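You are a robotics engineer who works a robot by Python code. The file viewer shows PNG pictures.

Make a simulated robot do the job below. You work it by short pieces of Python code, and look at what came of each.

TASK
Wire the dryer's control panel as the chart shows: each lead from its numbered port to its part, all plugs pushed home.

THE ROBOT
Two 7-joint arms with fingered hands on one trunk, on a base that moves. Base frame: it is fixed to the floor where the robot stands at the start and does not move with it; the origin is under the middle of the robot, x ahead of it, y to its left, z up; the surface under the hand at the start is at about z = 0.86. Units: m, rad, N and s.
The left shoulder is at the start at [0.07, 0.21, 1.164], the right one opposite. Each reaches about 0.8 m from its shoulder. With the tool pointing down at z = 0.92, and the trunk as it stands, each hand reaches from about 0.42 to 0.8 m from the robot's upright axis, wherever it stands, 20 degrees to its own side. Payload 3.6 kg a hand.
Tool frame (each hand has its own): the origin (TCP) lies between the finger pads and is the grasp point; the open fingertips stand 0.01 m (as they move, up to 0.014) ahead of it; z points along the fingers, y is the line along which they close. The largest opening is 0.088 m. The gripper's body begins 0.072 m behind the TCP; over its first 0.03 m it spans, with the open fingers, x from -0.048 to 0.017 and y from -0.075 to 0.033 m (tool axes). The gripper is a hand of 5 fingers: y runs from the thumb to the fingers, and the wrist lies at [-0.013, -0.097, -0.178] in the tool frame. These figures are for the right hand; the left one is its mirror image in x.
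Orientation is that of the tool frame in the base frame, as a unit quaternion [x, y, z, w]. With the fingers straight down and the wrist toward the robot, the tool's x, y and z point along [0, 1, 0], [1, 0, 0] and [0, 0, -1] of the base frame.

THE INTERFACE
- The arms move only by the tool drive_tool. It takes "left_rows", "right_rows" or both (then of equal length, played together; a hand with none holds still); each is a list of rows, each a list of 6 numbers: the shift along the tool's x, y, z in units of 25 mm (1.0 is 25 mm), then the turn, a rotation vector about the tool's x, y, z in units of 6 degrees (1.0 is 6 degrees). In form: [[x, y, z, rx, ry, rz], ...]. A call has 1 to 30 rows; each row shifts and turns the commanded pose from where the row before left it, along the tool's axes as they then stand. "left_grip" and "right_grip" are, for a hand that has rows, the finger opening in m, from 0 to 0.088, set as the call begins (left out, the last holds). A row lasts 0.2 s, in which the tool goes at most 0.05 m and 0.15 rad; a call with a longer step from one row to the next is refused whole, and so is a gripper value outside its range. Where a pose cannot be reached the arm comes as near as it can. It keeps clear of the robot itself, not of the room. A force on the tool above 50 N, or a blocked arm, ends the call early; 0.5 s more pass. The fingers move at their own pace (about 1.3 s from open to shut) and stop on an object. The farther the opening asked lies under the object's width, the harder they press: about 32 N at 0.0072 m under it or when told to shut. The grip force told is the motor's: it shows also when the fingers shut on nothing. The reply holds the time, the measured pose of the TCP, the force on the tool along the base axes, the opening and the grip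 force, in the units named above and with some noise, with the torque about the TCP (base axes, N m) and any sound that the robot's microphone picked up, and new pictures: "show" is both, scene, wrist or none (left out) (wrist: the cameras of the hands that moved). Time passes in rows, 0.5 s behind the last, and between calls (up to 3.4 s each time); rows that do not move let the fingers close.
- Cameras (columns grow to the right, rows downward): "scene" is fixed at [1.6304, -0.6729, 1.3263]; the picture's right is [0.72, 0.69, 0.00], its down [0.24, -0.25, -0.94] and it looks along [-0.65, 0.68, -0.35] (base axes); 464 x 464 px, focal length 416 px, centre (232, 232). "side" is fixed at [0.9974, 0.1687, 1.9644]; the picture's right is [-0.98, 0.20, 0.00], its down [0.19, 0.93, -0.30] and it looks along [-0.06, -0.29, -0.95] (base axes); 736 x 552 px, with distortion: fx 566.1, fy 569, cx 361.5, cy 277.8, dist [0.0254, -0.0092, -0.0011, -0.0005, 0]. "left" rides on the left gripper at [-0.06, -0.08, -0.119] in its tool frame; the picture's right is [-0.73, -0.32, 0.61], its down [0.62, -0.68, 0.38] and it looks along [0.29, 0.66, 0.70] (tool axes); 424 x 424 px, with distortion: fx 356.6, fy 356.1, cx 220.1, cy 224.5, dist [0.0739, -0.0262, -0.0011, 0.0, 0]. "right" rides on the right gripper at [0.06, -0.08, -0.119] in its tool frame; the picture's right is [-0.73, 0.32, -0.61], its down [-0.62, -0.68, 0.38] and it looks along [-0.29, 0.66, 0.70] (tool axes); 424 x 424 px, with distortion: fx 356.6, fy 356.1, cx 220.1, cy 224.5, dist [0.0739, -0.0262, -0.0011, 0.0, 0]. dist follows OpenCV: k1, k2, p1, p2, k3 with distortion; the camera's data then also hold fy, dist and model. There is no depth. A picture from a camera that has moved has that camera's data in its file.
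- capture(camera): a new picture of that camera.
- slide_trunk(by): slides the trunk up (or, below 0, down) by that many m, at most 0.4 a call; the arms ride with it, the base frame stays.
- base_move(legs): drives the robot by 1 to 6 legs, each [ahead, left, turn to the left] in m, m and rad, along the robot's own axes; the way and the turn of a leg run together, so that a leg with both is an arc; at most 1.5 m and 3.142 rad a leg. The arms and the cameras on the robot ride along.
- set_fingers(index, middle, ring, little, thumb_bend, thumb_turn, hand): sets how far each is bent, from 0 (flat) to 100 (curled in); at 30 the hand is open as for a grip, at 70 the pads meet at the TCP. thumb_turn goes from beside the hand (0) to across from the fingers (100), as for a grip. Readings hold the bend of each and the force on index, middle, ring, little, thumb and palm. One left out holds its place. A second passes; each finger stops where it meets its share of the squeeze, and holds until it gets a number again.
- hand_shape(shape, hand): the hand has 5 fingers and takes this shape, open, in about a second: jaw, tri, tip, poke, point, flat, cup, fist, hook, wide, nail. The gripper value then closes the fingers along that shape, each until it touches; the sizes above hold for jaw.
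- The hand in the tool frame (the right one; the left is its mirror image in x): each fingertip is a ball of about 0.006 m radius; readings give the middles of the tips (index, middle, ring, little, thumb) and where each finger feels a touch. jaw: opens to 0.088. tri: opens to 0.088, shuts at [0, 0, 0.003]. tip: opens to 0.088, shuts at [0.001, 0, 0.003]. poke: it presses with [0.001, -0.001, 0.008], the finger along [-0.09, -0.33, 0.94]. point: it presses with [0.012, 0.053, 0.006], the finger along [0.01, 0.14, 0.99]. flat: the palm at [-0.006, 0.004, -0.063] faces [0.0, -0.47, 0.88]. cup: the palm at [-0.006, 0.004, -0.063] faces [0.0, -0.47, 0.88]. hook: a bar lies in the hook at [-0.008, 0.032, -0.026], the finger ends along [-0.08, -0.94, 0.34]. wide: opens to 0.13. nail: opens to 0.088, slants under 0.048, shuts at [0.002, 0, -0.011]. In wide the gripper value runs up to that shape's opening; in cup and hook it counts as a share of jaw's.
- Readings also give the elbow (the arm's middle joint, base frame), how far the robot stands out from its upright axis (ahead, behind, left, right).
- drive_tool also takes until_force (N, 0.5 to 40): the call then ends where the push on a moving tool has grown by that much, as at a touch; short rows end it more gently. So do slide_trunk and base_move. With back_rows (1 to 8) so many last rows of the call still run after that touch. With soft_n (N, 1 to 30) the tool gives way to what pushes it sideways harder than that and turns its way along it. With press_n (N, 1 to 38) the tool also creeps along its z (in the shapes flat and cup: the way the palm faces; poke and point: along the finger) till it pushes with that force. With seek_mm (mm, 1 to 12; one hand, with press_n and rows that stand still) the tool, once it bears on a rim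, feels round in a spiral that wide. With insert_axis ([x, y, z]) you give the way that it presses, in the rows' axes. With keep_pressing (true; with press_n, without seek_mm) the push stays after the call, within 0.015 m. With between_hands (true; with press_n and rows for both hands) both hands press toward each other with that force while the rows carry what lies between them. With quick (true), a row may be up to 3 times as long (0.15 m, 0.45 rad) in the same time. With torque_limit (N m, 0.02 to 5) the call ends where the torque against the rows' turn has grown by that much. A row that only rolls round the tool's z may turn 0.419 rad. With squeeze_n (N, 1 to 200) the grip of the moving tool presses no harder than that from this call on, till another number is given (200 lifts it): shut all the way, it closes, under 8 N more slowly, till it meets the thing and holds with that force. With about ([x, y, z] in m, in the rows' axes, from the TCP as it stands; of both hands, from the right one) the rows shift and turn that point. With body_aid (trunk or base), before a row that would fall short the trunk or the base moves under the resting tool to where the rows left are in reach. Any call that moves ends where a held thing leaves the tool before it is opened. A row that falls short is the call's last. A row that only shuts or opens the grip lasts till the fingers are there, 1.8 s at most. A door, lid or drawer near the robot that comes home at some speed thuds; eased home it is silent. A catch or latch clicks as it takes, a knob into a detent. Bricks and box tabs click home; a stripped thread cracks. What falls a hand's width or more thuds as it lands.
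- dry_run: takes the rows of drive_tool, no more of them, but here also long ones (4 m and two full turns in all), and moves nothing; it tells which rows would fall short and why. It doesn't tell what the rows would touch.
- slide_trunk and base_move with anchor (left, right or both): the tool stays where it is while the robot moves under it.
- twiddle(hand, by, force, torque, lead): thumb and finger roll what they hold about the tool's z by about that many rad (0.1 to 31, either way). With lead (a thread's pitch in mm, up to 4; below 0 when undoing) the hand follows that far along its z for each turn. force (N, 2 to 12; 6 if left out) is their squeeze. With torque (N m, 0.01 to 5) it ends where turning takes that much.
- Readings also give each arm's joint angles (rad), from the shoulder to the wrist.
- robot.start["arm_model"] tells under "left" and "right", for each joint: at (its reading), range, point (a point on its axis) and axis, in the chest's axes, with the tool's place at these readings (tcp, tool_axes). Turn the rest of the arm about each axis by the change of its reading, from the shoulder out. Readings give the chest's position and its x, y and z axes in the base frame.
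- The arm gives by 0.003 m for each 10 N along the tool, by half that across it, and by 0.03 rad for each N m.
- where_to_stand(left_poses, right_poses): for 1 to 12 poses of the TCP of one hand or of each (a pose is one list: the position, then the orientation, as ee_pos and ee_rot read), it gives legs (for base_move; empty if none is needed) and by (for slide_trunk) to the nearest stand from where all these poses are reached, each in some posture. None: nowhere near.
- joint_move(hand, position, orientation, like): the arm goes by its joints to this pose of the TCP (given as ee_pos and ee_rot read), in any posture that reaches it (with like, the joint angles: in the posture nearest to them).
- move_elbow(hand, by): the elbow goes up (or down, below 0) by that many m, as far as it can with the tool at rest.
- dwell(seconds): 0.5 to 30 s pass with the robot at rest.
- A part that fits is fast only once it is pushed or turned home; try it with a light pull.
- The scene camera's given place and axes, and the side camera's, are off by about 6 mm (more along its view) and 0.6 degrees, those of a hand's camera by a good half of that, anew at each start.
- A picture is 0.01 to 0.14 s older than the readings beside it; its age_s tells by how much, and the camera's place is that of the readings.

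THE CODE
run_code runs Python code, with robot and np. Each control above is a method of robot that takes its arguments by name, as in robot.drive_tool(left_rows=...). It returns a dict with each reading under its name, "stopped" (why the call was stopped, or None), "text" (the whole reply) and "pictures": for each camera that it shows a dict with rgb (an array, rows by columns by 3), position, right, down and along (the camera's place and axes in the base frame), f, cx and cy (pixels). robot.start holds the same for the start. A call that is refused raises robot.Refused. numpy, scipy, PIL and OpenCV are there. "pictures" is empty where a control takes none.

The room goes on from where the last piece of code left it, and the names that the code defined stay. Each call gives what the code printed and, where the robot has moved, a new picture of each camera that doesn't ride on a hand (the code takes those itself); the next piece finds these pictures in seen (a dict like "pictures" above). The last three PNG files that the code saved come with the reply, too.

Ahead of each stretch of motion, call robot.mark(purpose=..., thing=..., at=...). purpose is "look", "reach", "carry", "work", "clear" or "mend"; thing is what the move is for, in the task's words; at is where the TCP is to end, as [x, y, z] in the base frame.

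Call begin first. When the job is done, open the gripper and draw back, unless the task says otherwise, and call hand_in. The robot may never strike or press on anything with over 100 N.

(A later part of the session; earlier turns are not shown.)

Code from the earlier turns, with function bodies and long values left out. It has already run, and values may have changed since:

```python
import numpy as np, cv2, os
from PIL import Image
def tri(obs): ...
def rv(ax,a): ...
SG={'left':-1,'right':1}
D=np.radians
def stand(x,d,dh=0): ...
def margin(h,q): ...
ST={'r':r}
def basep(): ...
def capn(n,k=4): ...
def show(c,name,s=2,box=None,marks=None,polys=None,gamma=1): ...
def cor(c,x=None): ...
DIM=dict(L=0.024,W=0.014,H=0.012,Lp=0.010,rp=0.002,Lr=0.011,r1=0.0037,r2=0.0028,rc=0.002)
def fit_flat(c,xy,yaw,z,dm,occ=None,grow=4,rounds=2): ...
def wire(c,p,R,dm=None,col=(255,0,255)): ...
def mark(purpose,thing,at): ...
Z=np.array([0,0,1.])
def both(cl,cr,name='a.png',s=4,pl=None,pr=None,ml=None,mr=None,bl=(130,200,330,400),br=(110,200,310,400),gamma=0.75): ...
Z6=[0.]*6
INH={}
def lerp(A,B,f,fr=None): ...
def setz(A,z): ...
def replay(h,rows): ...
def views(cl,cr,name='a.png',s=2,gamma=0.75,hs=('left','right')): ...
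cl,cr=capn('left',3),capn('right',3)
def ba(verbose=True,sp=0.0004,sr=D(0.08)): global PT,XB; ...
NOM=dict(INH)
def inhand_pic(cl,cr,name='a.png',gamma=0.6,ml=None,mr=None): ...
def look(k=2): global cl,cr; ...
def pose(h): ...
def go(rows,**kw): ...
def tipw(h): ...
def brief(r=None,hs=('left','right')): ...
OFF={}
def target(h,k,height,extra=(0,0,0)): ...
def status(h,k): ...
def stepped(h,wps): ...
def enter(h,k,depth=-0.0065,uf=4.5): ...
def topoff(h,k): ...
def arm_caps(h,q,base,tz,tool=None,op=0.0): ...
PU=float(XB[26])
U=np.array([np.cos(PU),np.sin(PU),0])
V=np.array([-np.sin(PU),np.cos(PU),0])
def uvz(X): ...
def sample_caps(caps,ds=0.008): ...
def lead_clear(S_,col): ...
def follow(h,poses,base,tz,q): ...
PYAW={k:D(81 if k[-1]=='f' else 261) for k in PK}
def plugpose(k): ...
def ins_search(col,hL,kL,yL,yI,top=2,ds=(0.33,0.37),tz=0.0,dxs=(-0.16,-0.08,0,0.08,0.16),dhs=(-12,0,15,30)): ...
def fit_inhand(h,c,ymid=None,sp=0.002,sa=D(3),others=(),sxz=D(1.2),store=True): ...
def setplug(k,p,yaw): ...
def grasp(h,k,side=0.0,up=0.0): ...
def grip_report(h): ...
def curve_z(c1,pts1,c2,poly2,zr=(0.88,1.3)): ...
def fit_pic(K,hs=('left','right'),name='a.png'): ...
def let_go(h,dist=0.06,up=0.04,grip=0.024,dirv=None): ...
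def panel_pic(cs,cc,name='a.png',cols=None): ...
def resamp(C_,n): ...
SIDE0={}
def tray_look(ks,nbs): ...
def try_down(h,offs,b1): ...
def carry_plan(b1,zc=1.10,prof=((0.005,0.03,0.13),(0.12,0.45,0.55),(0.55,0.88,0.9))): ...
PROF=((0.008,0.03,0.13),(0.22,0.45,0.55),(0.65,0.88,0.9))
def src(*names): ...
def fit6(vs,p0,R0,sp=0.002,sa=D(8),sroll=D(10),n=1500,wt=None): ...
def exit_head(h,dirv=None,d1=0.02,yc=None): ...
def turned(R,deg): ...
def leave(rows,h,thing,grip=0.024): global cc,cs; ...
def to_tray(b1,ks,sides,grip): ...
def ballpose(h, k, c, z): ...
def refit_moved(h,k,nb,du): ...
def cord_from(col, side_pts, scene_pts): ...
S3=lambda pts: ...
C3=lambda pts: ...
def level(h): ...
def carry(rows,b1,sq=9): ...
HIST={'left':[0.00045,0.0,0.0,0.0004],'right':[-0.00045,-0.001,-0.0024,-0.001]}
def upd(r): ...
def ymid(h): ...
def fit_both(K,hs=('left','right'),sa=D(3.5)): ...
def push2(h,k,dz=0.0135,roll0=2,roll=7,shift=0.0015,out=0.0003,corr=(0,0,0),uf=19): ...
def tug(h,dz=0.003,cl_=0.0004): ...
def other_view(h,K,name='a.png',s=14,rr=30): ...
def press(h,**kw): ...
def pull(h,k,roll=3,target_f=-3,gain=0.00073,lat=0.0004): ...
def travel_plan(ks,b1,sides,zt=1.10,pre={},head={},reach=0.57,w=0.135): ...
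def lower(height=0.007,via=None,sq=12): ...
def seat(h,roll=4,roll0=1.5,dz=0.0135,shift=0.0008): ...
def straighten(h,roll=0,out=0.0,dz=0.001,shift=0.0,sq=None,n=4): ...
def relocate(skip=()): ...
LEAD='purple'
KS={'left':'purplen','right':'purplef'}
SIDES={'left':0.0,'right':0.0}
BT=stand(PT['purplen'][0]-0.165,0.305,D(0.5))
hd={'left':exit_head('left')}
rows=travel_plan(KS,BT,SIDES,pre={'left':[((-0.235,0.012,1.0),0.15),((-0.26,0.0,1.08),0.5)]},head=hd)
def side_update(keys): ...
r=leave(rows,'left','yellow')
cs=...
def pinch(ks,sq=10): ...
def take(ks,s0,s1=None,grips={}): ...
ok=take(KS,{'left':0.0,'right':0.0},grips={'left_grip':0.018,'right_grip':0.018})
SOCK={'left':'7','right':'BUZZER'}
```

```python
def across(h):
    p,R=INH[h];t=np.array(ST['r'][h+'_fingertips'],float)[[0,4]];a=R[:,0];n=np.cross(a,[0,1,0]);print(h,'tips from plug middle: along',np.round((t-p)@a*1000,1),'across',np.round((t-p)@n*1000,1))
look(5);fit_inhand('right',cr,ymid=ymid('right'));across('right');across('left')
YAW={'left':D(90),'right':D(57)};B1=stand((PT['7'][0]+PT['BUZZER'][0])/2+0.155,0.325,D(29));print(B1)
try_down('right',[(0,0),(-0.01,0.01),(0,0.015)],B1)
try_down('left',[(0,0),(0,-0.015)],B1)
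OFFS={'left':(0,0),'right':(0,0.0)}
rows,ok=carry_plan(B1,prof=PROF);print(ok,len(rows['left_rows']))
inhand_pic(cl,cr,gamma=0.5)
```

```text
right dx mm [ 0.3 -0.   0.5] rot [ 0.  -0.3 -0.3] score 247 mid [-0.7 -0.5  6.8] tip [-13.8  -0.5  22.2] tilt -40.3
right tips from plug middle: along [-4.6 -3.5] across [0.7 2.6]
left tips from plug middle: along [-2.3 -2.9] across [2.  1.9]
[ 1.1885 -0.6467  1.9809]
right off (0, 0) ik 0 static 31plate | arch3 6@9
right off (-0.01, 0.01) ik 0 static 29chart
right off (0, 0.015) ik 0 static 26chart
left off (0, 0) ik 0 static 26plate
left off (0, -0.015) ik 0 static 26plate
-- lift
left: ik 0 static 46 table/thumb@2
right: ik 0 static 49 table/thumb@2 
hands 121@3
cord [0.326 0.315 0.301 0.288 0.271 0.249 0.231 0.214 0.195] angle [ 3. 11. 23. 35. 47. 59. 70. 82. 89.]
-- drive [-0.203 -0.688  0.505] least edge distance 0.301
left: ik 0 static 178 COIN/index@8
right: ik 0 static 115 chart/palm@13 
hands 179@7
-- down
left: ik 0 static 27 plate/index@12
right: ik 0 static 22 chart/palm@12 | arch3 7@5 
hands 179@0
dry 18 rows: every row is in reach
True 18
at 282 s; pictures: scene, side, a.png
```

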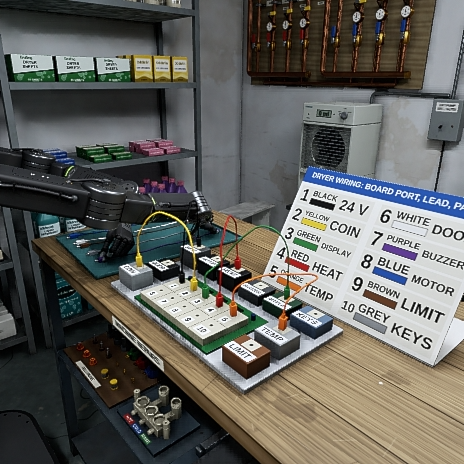

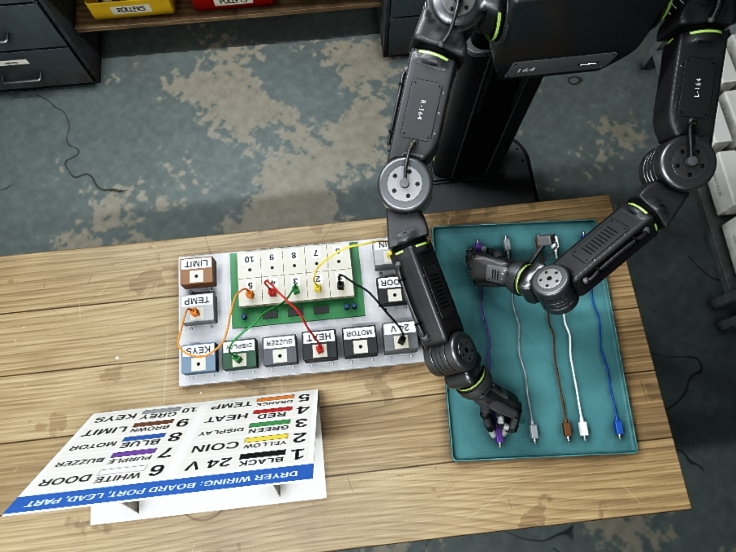

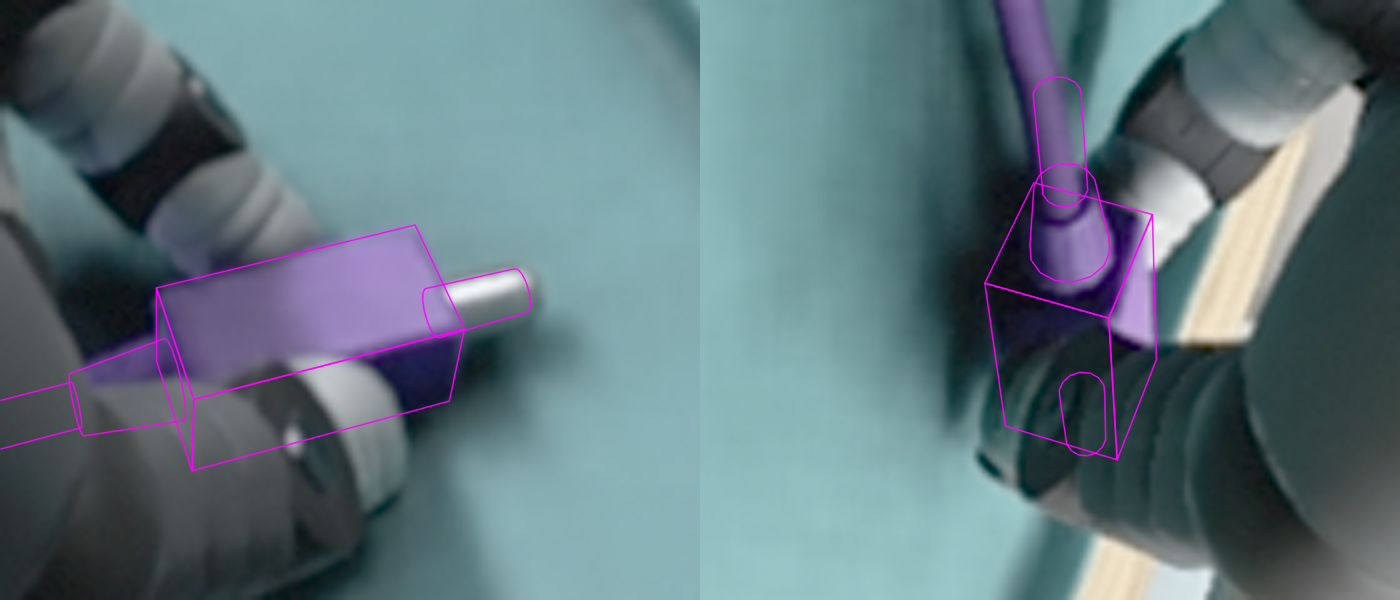

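```python
K=carry(rows,B1,sq=10)
```

```text
t 287.4 stopped: None | base [ 0.485 -0.555  1.475] 0.002
  left F [0.2, 0.2, -0.2] T [0.02, -0.01, -0.01] open 0.0096 grip 10.0 ff [8.3, 0.0, 0.0, 0.1, 8.4, 0.0] q [ 1.69  0.76 -1.5   2.05  1.75 -0.65 -1.09]
  right F [-0.8, 0.9, 0.3] T [0.02, 0.02, 0.02] open 0.0064 grip 9.9 ff [9.4, 0.0, 0.0, 0.0, 9.4, 0.0] q [ 1.82  0.86 -1.78  1.29  2.46 -1.   -0.04]
   > left_touch: [[-0.0012, 0.0057, 0.003], -, -, -, [-0.0002, -0.0059, 0.0018]]
   > right_touch: [[0.0022, 0.0053, 0.0045], -, -, -, [0.0017, -0.0058, 0.0027]]
left index-thumb: along pin 0.7 across 0.1 gap 19.4
right index-thumb: along pin 1.1 across -1.0 gap 19.2
t 291.7 stopped: None | base [ 1.176 -0.651  1.979] 0.001
  left F [-0.6, 0.4, 0.6] T [0.0, -0.02, -0.04] open 0.0096 grip 10.0 ff [8.3, 0.0, 0.1, 0.0, 8.2, 0.0] q [ 1.69  0.76 -1.5   2.05  1.75 -0.65 -1.09]
  right F [-1.0, -0.6, 0.0] T [-0.01, 0.01, 0.01] open 0.0064 grip 10.1 ff [9.3, 0.1, 0.0, 0.0, 9.3, 0.1] q [ 1.82  0.86 -1.78  1.29  2.46 -1.   -0.04]
   > left_touch: [[-0.0016, 0.0059, 0.0027], -, -, -, [0.0, -0.0058, 0.0026]]
   > right_touch: [[0.002, 0.0058, 0.004], -, -, -, [0.0016, -0.0062, 0.0022]]
left index-thumb: along pin 0.7 across 0.1 gap 19.4
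right index-thumb: along pin 1.1 across -1.0 gap 19.2
114 left 10:[ 0.9 -0.5] q0.91; LIMIT:[ 0.4 -0.3] q0.78; BUZZER:[ 1.1 -0.1] q0.83
115 right 6:[2.6 1.8] q0.91; DOOR:[1.8 1.8] q0.87
left true-minus-assumed TCP mm [0.3 0.3 0.4] res 0.3
right true-minus-assumed TCP mm [-1.2 -1.1  1.3] res 0.2
1 view left dx mm [-0.1  0.   0.1] rot [ 0.8 -2.5  0.7] score 495 mid [-0.9 -0.1  6.1] tip [-16.5  -0.8  19.1] tilt -50.2
1 view right dx mm [1.9 0.1 0.8] rot [0.3 1.8 0.3] score 198 mid [ 1.  -0.3  7.1] tip [-11.6  -0.4  23.1] tilt -38.2
at 292 s; pictures: scene, side, a.png
```

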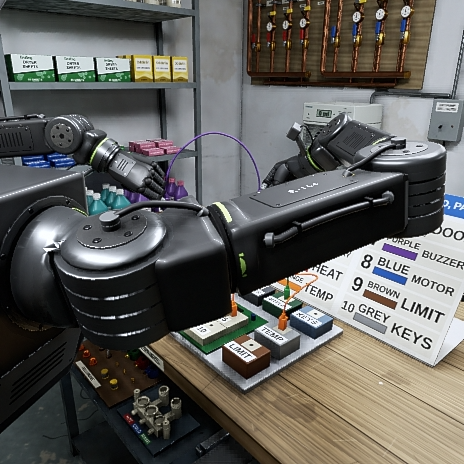

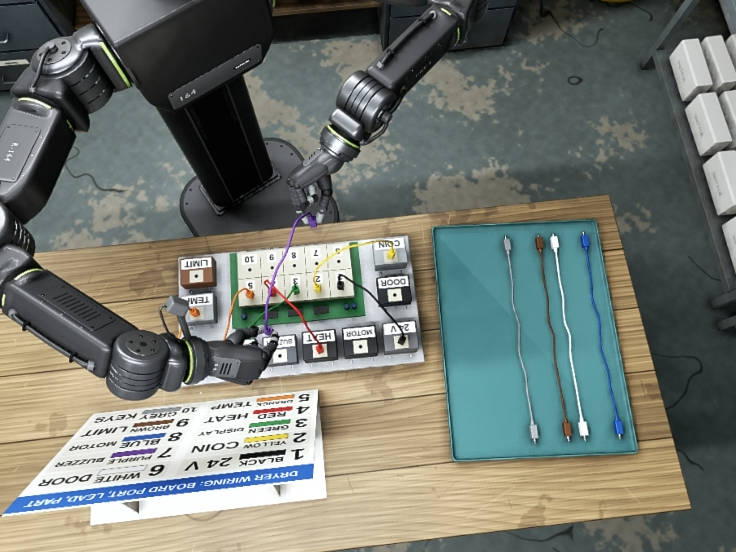

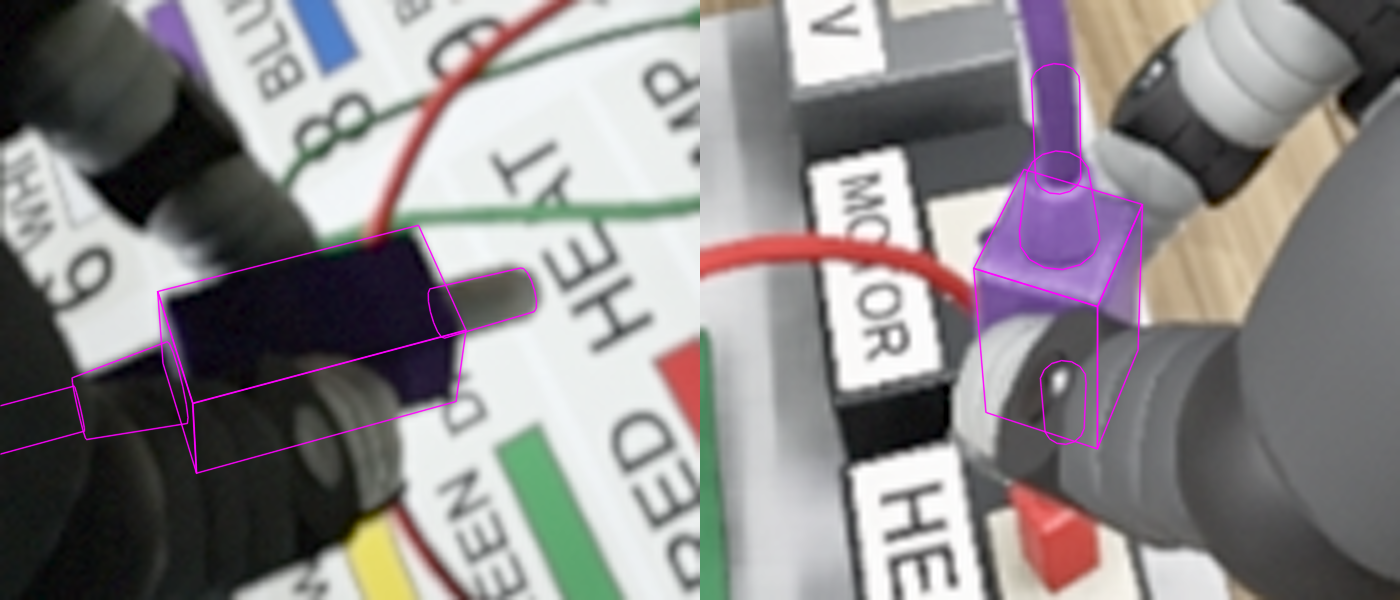

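```python
NOM['right']=INH['right']
g=target('right','BUZZER',0.007)
K=lower(via={'right':[setz((g[0]-U*0.005+V*0.008,g[1]),1.02),(g[0]+Z*0.025,g[1])]},sq=11)
views(cl,cr,'b.png')
```

```text
left: ik 0 static 44 plate/thumb@8
right: ik 0 static 30 chart/palm@8 
hands 181@0
t 294.0 stopped: None | base [ 1.175 -0.651  1.979] 0.001
  left F [-0.3, -0.1, -0.3] T [0.02, 0.0, 0.01] open 0.0082 grip 10.7 ff [9.1, 0.1, 0.1, 0.0, 9.1, 0.0] q [ 1.35  0.73 -1.7   2.01  1.27 -0.34 -1.05]
  right F [-0.8, -0.2, -0.3] T [-0.01, -0.01, -0.03] open 0.0068 grip 11.5 ff [10.4, 0.0, 0.0, 0.0, 10.4, 0.1] q [ 1.49  0.87 -1.78  1.27  2.48 -0.78 -0.33]
   > left_touch: [[0.0002, 0.007, 0.0028], -, -, -, [-0.0003, -0.0047, 0.0028]]
   > right_touch: [[0.0013, 0.0058, 0.0033], -, -, -, [0.0011, -0.0059, 0.0017]]
left index-thumb: along pin 1.2 across -0.4 gap 18.2
right index-thumb: along pin 0.3 across -1.7 gap 19.0
116 left 6:[1.  1.8] q0.89; 7:[-0.1  0.4] q0.85; 8:[-0.5 -0.4] q0.78; 9:[-0.9 -0.6] q0.72; 10:[-1.1 -0.8] q0.70
117 right MOTOR:[2.5 3.8] q0.33 X; DOOR:[-0.3 -0.2] q0.83
left true-minus-assumed TCP mm [ 1.1  1.2 -0.7] res 0.3
right true-minus-assumed TCP mm [ 0.1  0.1 -0.1] res 0.0
1 view left dx mm [-0.  -0.   0.6] rot [ 0.  -1.5  0.3] score 398 mid [-0.9  0.4  6.6] tip [-16.2  -0.   19.9] tilt -49.1
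1 view right dx mm [-0.  -0.1  0.5] rot [-0.1  0.9  0.1] score 223 mid [ 1.  -0.3  7.6] tip [-11.3  -0.4  23.8] tilt -37.3
left 7 tip-hole mm [0.3 0.5 6.9] axis [ 0.013  0.016 -1.   ]
right BUZZER tip-hole mm [-0.1 -2.3  7.5] axis [-0.011 -0.014 -1.   ]
at 294 s; pictures: scene, side, a.png, b.png
```

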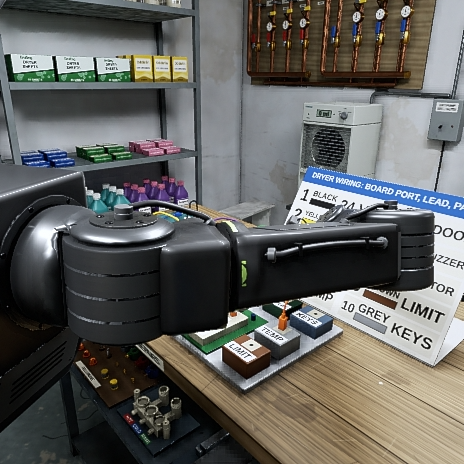

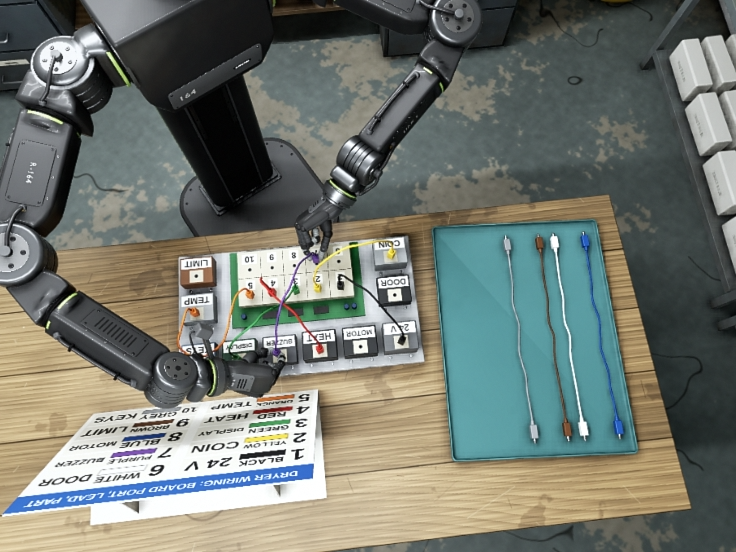

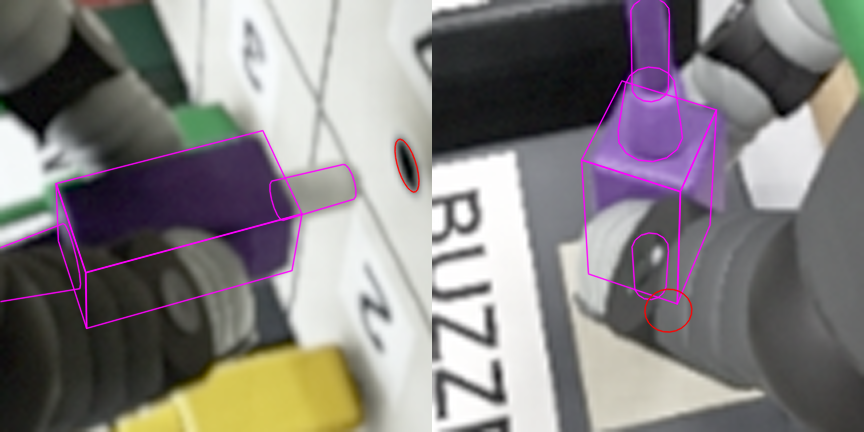

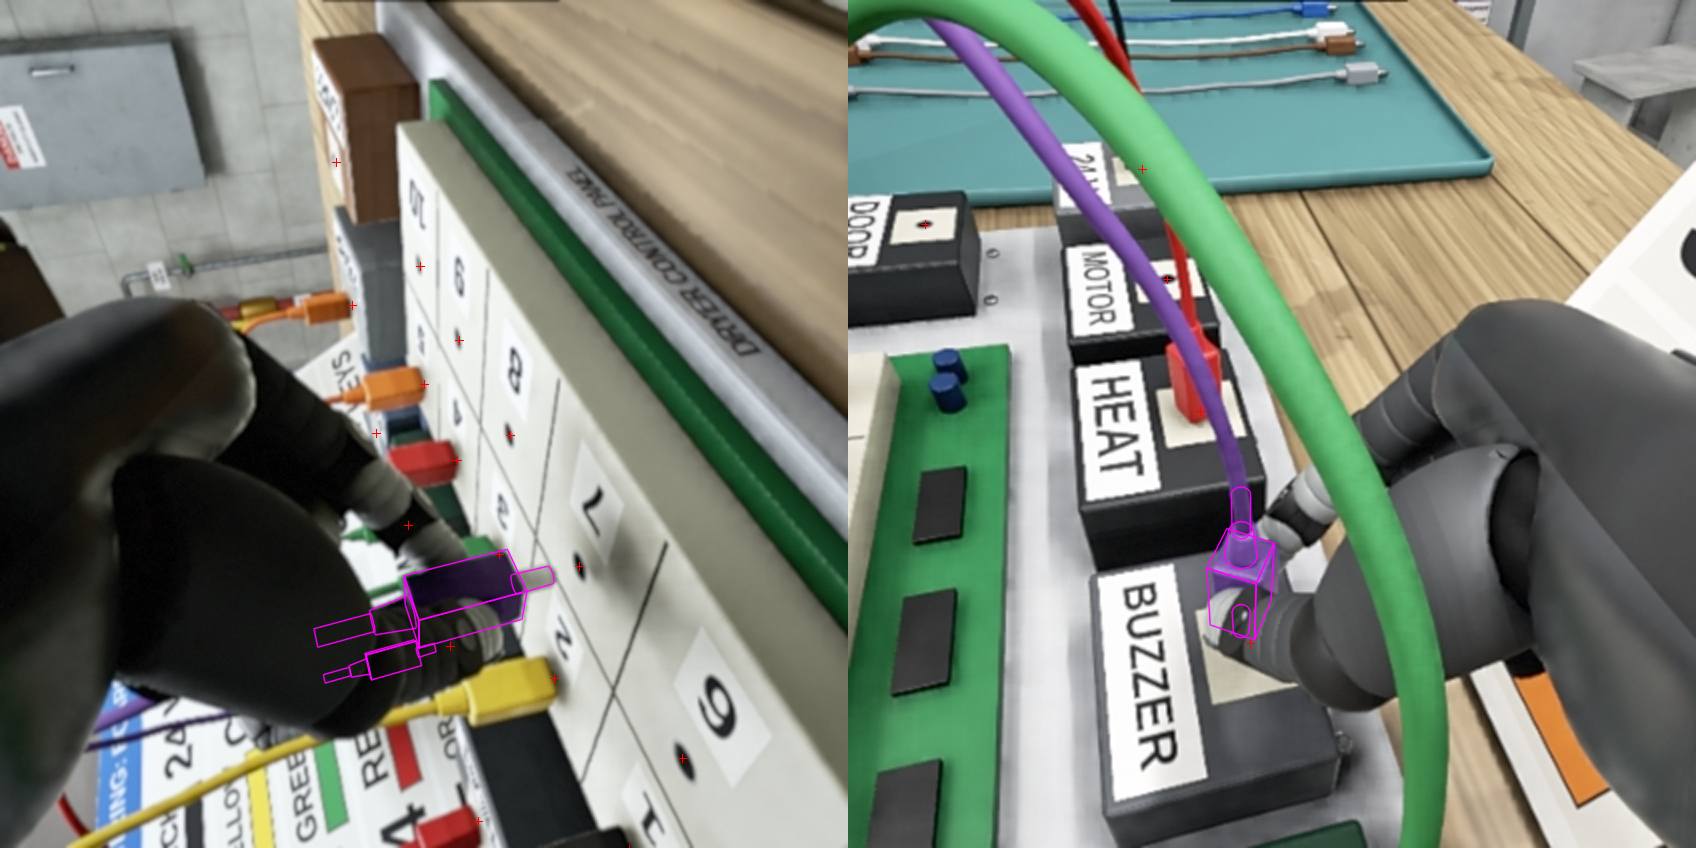

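```python
def seat(h,roll=4,roll0=1.5,dz=0.0135,shift=0.0008,out=None):
    k=SOCK[h];mark('work',LEAD+' lead',target(h,k,-0.009)[0]);typI=INH[h][1][0,0]*SG[h]>0
    out=(-0.0013 if typI else 0.0003) if out is None else out
    r=enter(h,k);HIST[h]=HIST[h][-2:];K=relocate([k]);keepN=NOM[h];NOM[h]=INH[h];fit_both(K,[h],sa=D(2));NOM[h]=keepN;status(h,k);d=topoff(h,k);t=tipw(h)+OFF[h]-PT[k]
    if t[2]>-0.0016 or np.hypot(t[0],t[1])>(0.0026 if t[2]<-0.0024 else 0.0018):
        print('NOT SURE IT IS IN');fit_pic(K,[h]);return False
    d=d-t*np.array([1,1,0])*0.7
    return press(h,dz=dz-max(0,-t[2]-0.0035),roll0=roll0,roll=roll,shift=shift,corr=d*0.7,out=out)
def finish_I(h,dist=0.05,up=0.035,dirv=None,roll=3):
    global K
    o='right' if h=='left' else 'left';fz=pull(h,SOCK[h],roll=roll,gain=0.00058)
    if -1.2<=fz: r=tug(h);fz=r[h+'_wrist_force'][2]
    if -12<fz<-1.2:
        let_go(h,dist=dist,up=up,dirv=dirv);look(4)
        K=relocate([SOCK[o]]);fit_both(K,[o]);status(o,SOCK[o]);fit_pic(K,[o],name='b.png');views(cl,cr,'c.png')
SQ=20
s=seat('left',roll0=1.5,roll=4.5)
if s: finish_I('left',dist=0.045,up=0.05)
```

```text
t 296.1 stopped: None | base [ 1.175 -0.651  1.979] 0.001
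  left F [0.2, -0.9, -0.1] T [0.01, 0.01, 0.0] open 0.0061 grip 0.1 ff [0.1, 0.0, 0.1, 0.0, 0.0, 0.0] q [ 1.32  0.71 -1.7   1.99  1.22 -0.35 -1.02]
   > right_touch: [[0.0002, 0.0053, 0.0027], -, -, -, [-0.0007, -0.0072, 0.0025]]
left 7 tip-hole mm [ 0.5  2.4 -8.2] axis [-0.001  0.001 -1.   ]
118 left 6:[4.3 2.1] q0.89; 8:[2.6 0.4] q0.76; 9:[2.2 0.7] q0.69
119 right MOTOR:[-0.1 -7. ] q0.50 X; DOOR:[-0.3 -0.2] q0.83
left true-minus-assumed TCP mm [1.1 0.1 1. ] res 0.3
right true-minus-assumed TCP mm [ 0.   0.1 -0.1] res 0.0
1 view left dx mm [ 4.5  0.1 -0.5] rot [-0.5 -0.8 -0.3] score 133 mid [3.6 0.1 6.1] tip [-11.9  -0.1  19.2] tilt -49.9
left 7 tip-hole mm [ 0.6  3.6 -2.9] axis [ 0.007 -0.013 -1.   ]
left grip point over hole mm [ 0.4  3.9 21.4]
NOT SURE IT IS IN
at 297 s; pictures: scene, side, a.png
```

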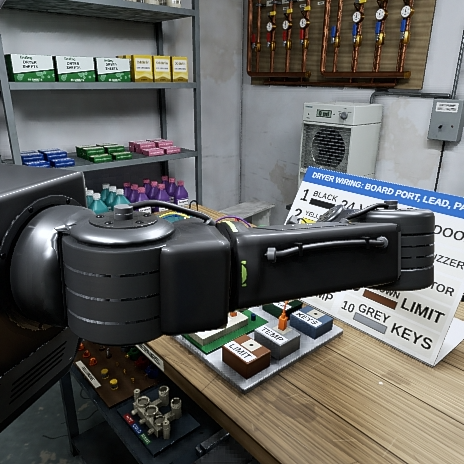

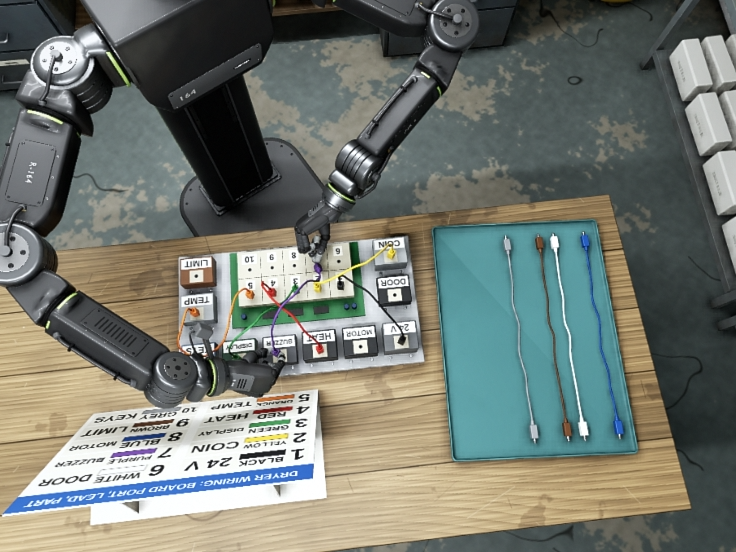

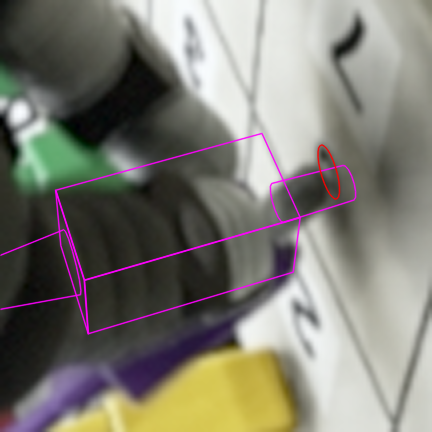

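```python
look(6);cs=capn('side',8);cc=capn('scene',4)
a=show(cl,None,4,(170,200,400,424),gamma=0.6);b=show(cs,None,10,(275,230,365,320),gamma=0.8)
Image.fromarray(np.hstack([a[:896],b[:896]])).save('a.png')
views(cl,cr,'b.png',hs=('right',))
r=ST['r'];print(r['text'])
```

```text
clock: 296.1
left_ee_pos: [1.012, -0.2029, 0.914]
left_ee_rot: [0.671, 0.614, 0.315, -0.272]
left_wrist_force: [0.2, -0.9, -0.1]
left_wrist_torque: [0.01, 0.01, 0.0]
left_opening: 0.0061
left_grip_force: 0.1
left_shape: tip
left_bend: [72.0, 100.0, 100.0, 100.0, 74.0, 100.0]
left_finger forces: [0.1, 0.0, 0.1, 0.0, 0.0, 0.0]
left_fingertips: [[-0.0027, 0.0017, 0.0015], [0.0063, -0.0021, -0.0487], [0.0218, -0.0038, -0.0547], [0.0305, -0.0048, -0.0589], [-0.0012, -0.003, -0.0001]]
left_joint angles: [1.319, 0.714, -1.698, 1.991, 1.223, -0.349, -1.019]
left_elbow: [0.6933, -0.5197, 1.0994]
right_ee_pos: [1.1175, -0.031, 0.9308]
right_ee_rot: [-0.408, 0.852, -0.139, -0.297]
right_wrist_force: [-0.4, 0.4, 0.3]
right_wrist_torque: [0.0, 0.0, -0.02]
right_opening: 0.0061
right_grip_force: 10.9
right_shape: tip
right_bend: [67.0, 100.0, 100.0, 100.0, 66.0, 100.0]
right_finger forces: [10.7, 0.0, 0.1, 0.0, 10.7, 0.0]
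right_fingertips: [[0.0009, 0.0088, 0.004], [-0.0078, -0.0012, -0.0484], [-0.0213, -0.0034, -0.0538], [-0.031, -0.0053, -0.0592], [0.0002, -0.0109, 0.0016]]
right_touch: [[0.0002, 0.0053, 0.0027], -, -, -, [-0.0007, -0.0072, 0.0025]]
right_joint angles: [1.491, 0.871, -1.775, 1.272, 2.477, -0.78, -0.333]
right_elbow: [1.4525, -0.2164, 1.1431]
left joints allow a turn about the tool's z of: [3.316, -1.745]
trunk travel left (down, up): [-0.7, 0.24]
robot x, y, heading: [1.1733, -0.6482, 1.978]
stands out: [0.652, 0.267, 0.453, 0.494]
chest position: [1.1736, -0.6474, 1.1646]
chest axes: [[-0.3972, 0.9177, -0.0031], [-0.9177, -0.3972, 0.0005], [-0.0007, 0.0031, 1.0]]
at 297 s; pictures: a.png, b.png
```

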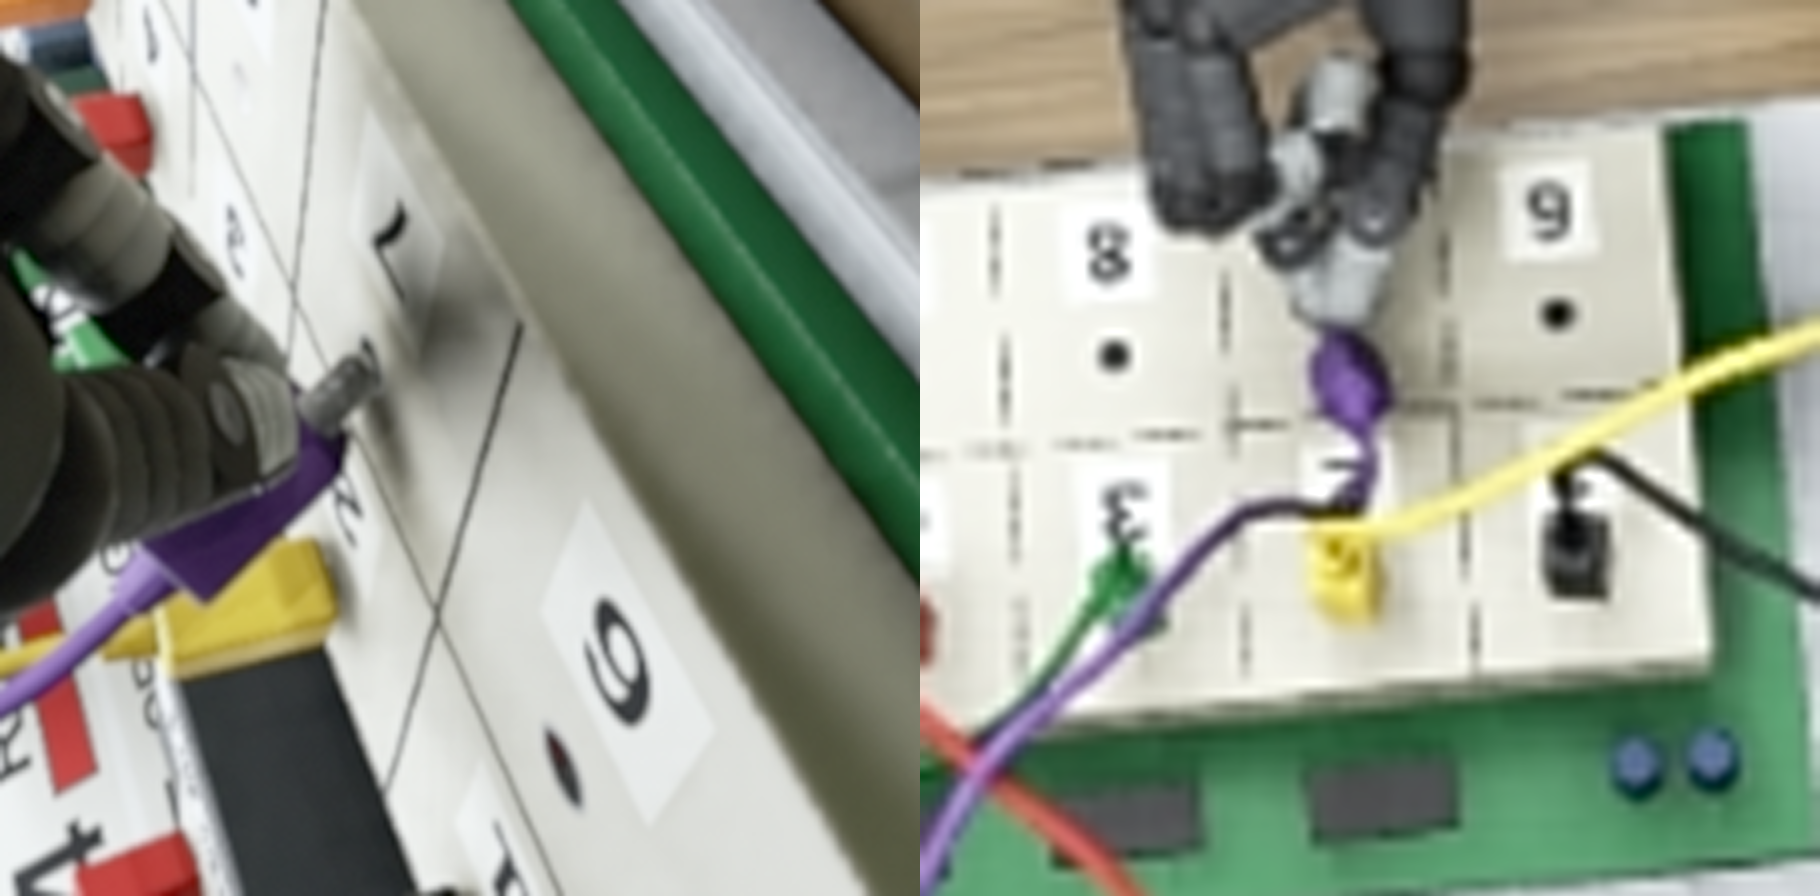

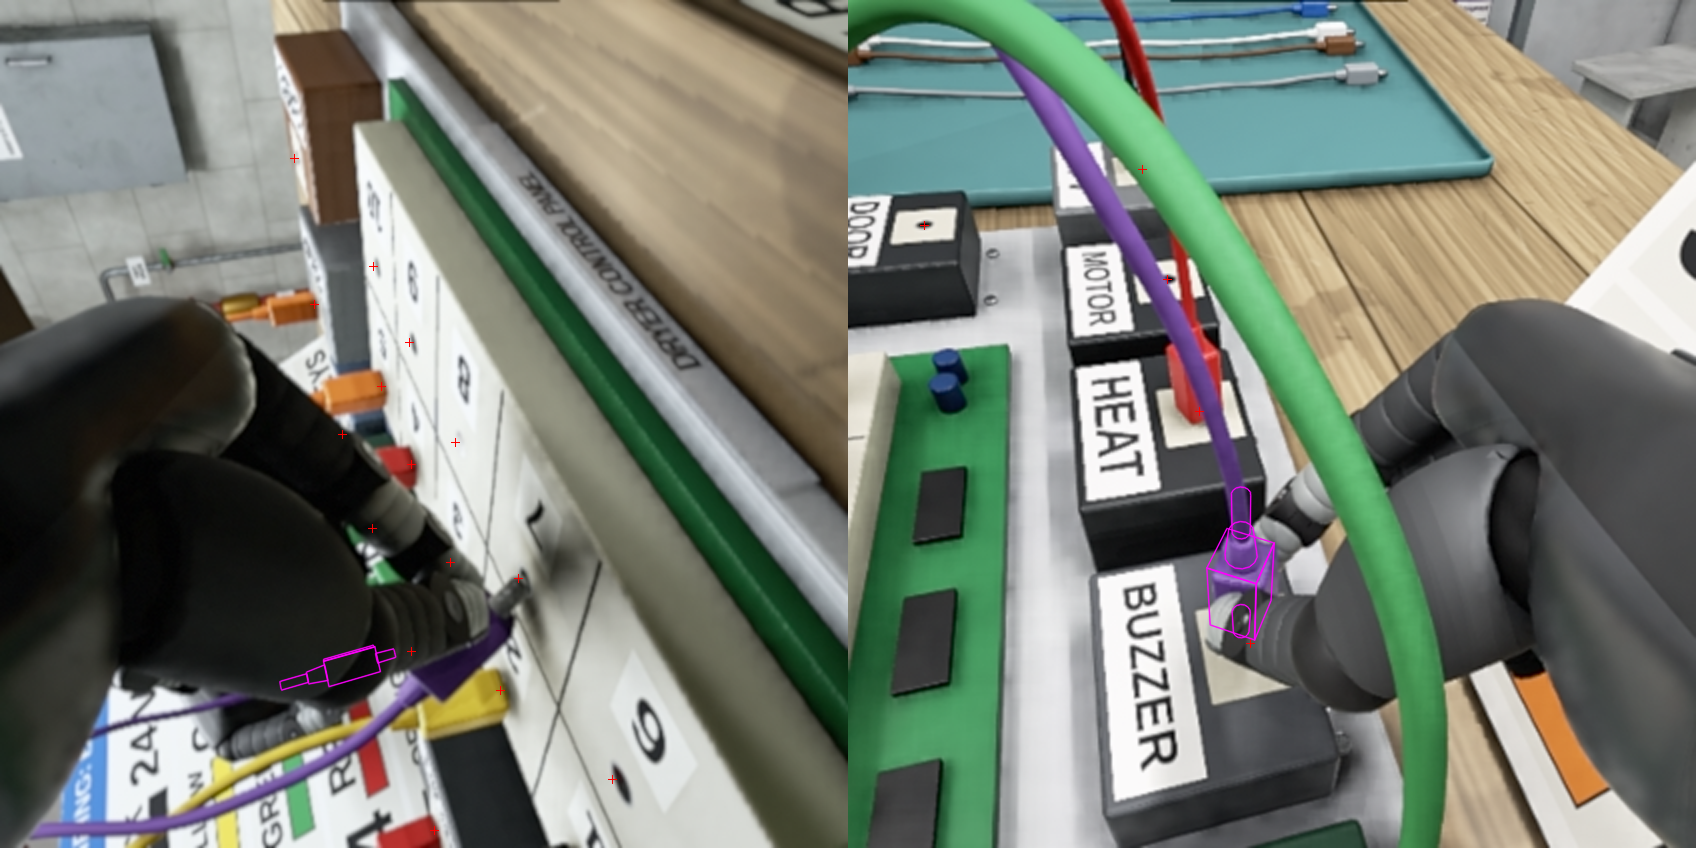

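```python
K=relocate(['7']);kl=K['left'];ks_=cor(cs)
rear,res=tri([(kl,(212.5,343.7)),(ks_,(318.6,269.5))]);print(np.round((uvz(rear)-uvz(PT['7']))*1000,1),res)
def axisR(ax,spin):
    y=U-ax*(U@ax);y/=np.linalg.norm(y);return np.c_[ax,y,np.cross(ax,y)]@rv([1,0,0],spin)
ax=PT['7']-Z*0.001-rear;print('length',np.linalg.norm(ax));ax/=np.linalg.norm(ax)
msk=np.zeros((424,424),np.uint8);cv2.fillPoly(msk,[np.array([(0,160),(120,150),(200,240),(240,285),(246,305),(243,316),(205,334),(170,356),(0,330)],np.int32)],1);msk=msk>0
out=[]
for sp in(0,22,45,67):
    (p,R),s=fit6([(kl,msk),(ks_,None)],PT['7']-Z*0.001-ax*0.0203,axisR(ax,D(sp)),sp=0.0012,sa=D(5),n=900,wt=[1,0.6]);out.append((s,p,R))
    y0=axisR(R[:,0],0);print(sp,round(s),'tip',np.round((uvz(p+R[:,0]*0.0203)-uvz(PT['7']))*1000,1),'axis',np.round([R[:,0]@U,R[:,0]@V,R[2,0]],2),'spin',round(np.degrees(np.arctan2(R[:,1]@y0[:,2],R[:,1]@y0[:,1])),1))
s,p,R=max(out,key=lambda t:t[0]);HP=(p,R)
Image.fromarray(np.hstack([show(kl,None,7,(180,265,290,375),gamma=0.5,polys=wire(kl,p,R)),show(ks_,None,22,(301,250,336,285),gamma=0.7,polys=wire(ks_,p,R))])).save('a.png')
```

```text
120 left 6:[4.7 2.1] q0.86; 8:[ 2.4 -2.5] q0.71 X; 9:[2.4 0.6] q0.69
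121 right MOTOR:[-0.2 -6.9] q0.49 X; DOOR:[-0.2 -0.1] q0.83
left true-minus-assumed TCP mm [1.1 0.  1.2] res 0.1
right true-minus-assumed TCP mm [ 0.   0.1 -0.1] res 0.0
[-5.8 22.6 25. ] [array([-0.9, -1.9]), array([0.4, 0.2])]
length 0.03489528820641092
0 551 tip [-0.1 -0.5  0. ] axis [ 0.15 -0.65 -0.74] spin 10.2
22 651 tip [0.1 0.5 0.5] axis [ 0.16 -0.72 -0.68] spin 31.8
45 699 tip [-0.6 -0.1  0.8] axis [ 0.1  -0.72 -0.69] spin 43.7
67 703 tip [-0.4 -0.1  0.7] axis [ 0.11 -0.71 -0.7 ] spin 43.9
at 297 s; pictures: a.png
```

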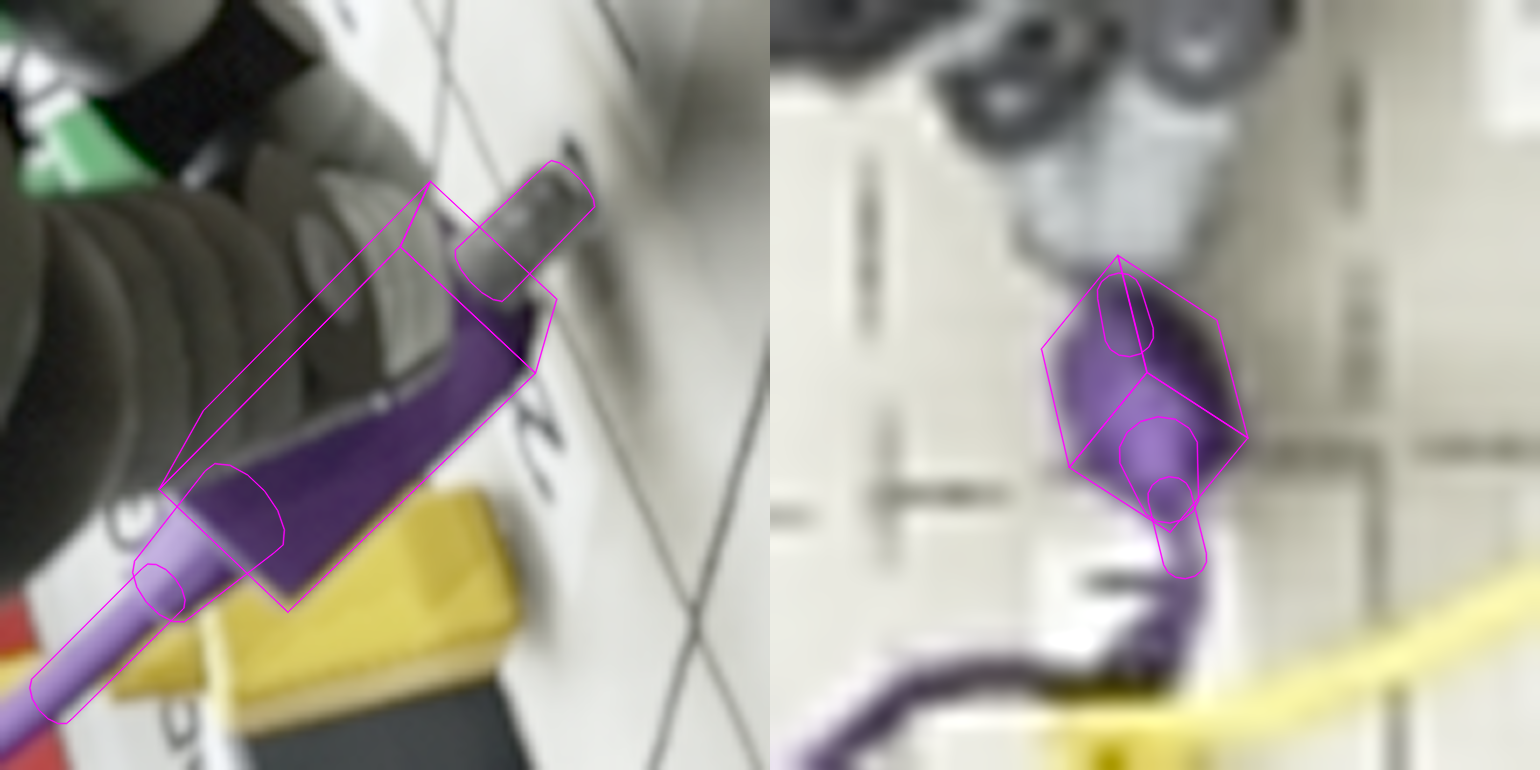

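```python
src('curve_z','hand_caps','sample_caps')
L2=lambda pts:[((x+.5)/2-.5,(y+.5)/2-.5) for x,y in pts]
S10=lambda pts:[((x-920+.5)/10-.5+275,(y+.5)/10-.5+230) for x,y in pts]
print('purple');Xp=curve_z(kl,L2([(400,705),(375,738),(340,765),(280,790),(180,818),(100,830),(35,830)]),ks_,S10([(1365,420),(1373,470),(1355,503),(1310,508),(1265,508),(1220,540),(1140,620),(1040,720),(920,870)]))
print('yellow');Xy=curve_z(kl,L2([(385,722),(330,735),(260,765),(200,800),(140,840)]),ks_,S10([(1340,560),(1335,530),(1400,527),(1480,495),(1580,440),(1700,375),(1815,325)]))
```

```text
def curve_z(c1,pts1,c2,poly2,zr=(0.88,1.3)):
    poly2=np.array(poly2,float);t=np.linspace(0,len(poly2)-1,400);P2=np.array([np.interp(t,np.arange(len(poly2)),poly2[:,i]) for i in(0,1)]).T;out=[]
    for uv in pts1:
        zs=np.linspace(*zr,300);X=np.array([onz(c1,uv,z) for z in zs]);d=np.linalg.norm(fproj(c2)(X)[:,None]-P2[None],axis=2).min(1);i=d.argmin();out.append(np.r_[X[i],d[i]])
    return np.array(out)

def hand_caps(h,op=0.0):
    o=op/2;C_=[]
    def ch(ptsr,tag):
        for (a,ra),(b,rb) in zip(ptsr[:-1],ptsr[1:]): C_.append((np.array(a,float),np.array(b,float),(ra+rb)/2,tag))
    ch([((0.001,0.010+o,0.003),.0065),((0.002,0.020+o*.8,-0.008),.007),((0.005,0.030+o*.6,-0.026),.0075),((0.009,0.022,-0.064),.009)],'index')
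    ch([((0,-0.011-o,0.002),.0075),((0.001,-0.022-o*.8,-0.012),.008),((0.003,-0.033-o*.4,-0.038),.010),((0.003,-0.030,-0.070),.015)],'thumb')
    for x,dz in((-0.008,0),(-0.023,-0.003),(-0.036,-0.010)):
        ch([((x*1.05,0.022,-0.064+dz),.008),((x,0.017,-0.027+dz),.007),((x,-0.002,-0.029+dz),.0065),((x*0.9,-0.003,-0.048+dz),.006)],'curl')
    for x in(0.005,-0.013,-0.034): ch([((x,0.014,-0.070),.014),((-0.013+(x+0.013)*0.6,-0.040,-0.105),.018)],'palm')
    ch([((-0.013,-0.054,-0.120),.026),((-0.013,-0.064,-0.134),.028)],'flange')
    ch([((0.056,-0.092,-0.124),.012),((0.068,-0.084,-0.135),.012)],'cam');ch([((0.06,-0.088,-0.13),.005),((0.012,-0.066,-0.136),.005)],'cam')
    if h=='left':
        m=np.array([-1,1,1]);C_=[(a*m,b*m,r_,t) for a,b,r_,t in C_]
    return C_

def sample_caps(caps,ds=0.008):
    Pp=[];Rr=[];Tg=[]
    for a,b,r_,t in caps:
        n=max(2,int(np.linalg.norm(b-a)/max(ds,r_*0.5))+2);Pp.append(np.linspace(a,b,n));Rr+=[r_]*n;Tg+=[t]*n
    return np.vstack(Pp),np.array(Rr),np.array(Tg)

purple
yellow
at 297 s; pictures: none, as the robot has not moved
```

```python
for n,X in(('purple',Xp),('yellow',Xy)):print(n,np.c_[np.round((uvz(X[:,:3])-uvz(PT['7']))*1000),np.round(X[:,3],1)].tolist())
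p,R=HP;ax=R[:,0];R0=axisR(ax,0)
def regrip(alpha,rho,back=0.002):
    y=(R0@rv([1,0,0],D(rho)))[:,1];a=np.array([-np.sin(D(alpha)),0,np.cos(D(alpha))])
    A=np.c_[a,[0,1,0],np.cross(a,[0,1,0])];B=np.c_[ax,y,np.cross(ax,y)];Rt=B@A.T
    return p-ax*back-Rt@np.array([-0.001,0,0.0028]),Rt
PC=resamp(np.vstack([p-ax*0.024,Xp[1:,:3]]),40);YC=resamp(np.vstack([PT['2']+Z*0.03,Xy[1:,:3]]),40)
b,tz=basep()
for alpha in(50,60,70):
    for rho in(-46,-30,0,30,44):
        g=regrip(alpha,rho);qs,es=follow('left',[lerp(pose('left'),g,f) for f in np.linspace(0,1,8)],b,tz,np.array(ST['r']['left_joint angles']))
        S_=sample_caps(arm_caps('left',qs[-1],b,tz,g,0.012),0.004);dd=lambda C_:(np.linalg.norm(S_[0][:,None]-C_[None],axis=2)-S_[1][:,None]).min()-0.0018
        i=np.argmin(S_[0][:,2]-S_[1]);print(alpha,rho,f'ik {max(es)*1000:.0f} marg {margin("left",qs[-1]).min():.2f} board {(S_[0][i,2]-S_[1][i]-0.8945)*1000:.1f} {S_[2][i]} purple {dd(PC)*1000:.0f} yellow {dd(YC)*1000:.0f} yplug {lead_clear(S_,"yellow")[0]*1000:.0f} green',np.round(np.array(lead_clear(S_,'green')[:2])*1000),'y',np.round([g[1][:,1]@U,g[1][:,1]@V,g[1][2,1]],2),'z',np.round([g[1][:,2]@U,g[1][:,2]@V,g[1][2,2]],2))
```

```text
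purple [[-4.0, 33.0, 30.0, 0.9], [-6.0, 42.0, 38.0, 0.2], [33.0, 152.0, 47.0, 33.6], [-10.0, 46.0, 61.0, 0.9], [-8.0, 47.0, 84.0, 0.2], [4.0, 69.0, 108.0, 0.6], [13.0, 77.0, 126.0, 0.4]]
yellow [[3.0, 56.0, 33.0, 1.0], [-21.0, -0.0, 47.0, 24.7], [5.0, 64.0, 67.0, 3.2], [1.0, 64.0, 82.0, 1.7], [-2.0, 68.0, 98.0, 1.2]]
50 -46 ik 0 marg 0.07 board 2.0 index purple -5 yellow -5 yplug 7 green [ 7. 10.] y [ 0.69  0.56 -0.46] z [-0.48 -0.12 -0.87]
50 -30 ik 0 marg 0.30 board 4.7 index purple -7 yellow -9 yplug 12 green [18. 18.] y [ 0.86  0.42 -0.29] z [-0.31 -0.02 -0.95]
50 0 ik 0 marg 0.39 board 8.0 thumb purple -7 yellow -5 yplug 19 green [32. 27.] y [0.99 0.08 0.08] z [ 0.07  0.08 -0.99]
50 30 ik 0 marg 0.01 board 2.2 thumb purple -7 yellow -6 yplug 21 green [41. 35.] y [ 0.86 -0.28  0.42] z [ 0.45  0.04 -0.89]
50 44 ik 35 marg 0.01 board -0.0 thumb purple -6 yellow -5 yplug 5 green [44. 39.] y [ 0.71 -0.43  0.55] z [ 0.6  -0.03 -0.8 ]
60 -46 ik 0 marg 0.05 board 2.0 index purple 4 yellow -3 yplug 14 green [10. 11.] y [ 0.69  0.56 -0.46] z [-0.56  0.02 -0.83]
60 -30 ik 0 marg 0.33 board 4.7 index purple 0 yellow -8 yplug 18 green [21. 20.] y [ 0.86  0.42 -0.29] z [-0.38  0.14 -0.92]
60 0 ik 0 marg 0.57 board 8.2 thumb purple -3 yellow -7 yplug 25 green [33. 31.] y [0.99 0.08 0.08] z [ 0.06  0.25 -0.97]
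60 30 ik 0 marg 0.14 board 2.3 thumb purple -2 yellow -7 yplug 22 green [41. 43.] y [ 0.86 -0.28  0.42] z [ 0.49  0.21 -0.85]
60 44 ik 15 marg 0.01 board 0.1 thumb purple -1 yellow -7 yplug 7 green [44. 48.] y [ 0.71 -0.43  0.55] z [ 0.65  0.13 -0.75]
70 -46 ik 0 marg 0.01 board 2.0 index purple 12 yellow 0 yplug 17 green [13. 12.] y [ 0.69  0.56 -0.46] z [-0.63  0.16 -0.76]
70 -30 ik 0 marg 0.32 board 4.7 index purple 9 yellow -5 yplug 19 green [23. 21.] y [ 0.86  0.42 -0.29] z [-0.43  0.29 -0.85]
70 0 ik 0 marg 0.74 board 8.3 thumb purple 6 yellow -5 yplug 25 green [34. 37.] y [0.99 0.08 0.08] z [ 0.04  0.42 -0.91]
70 30 ik 0 marg 0.30 board 2.4 thumb purple 7 yellow -6 yplug 23 green [41. 46.] y [ 0.86 -0.28  0.42] z [ 0.5   0.37 -0.78]
70 44 ik 0 marg 0.01 board 0.2 thumb purple 9 yellow -6 yplug 4 green [44. 49.] y [ 0.71 -0.43  0.55] z [ 0.69  0.28 -0.67]
at 297 s; pictures: none, as the robot has not moved
```

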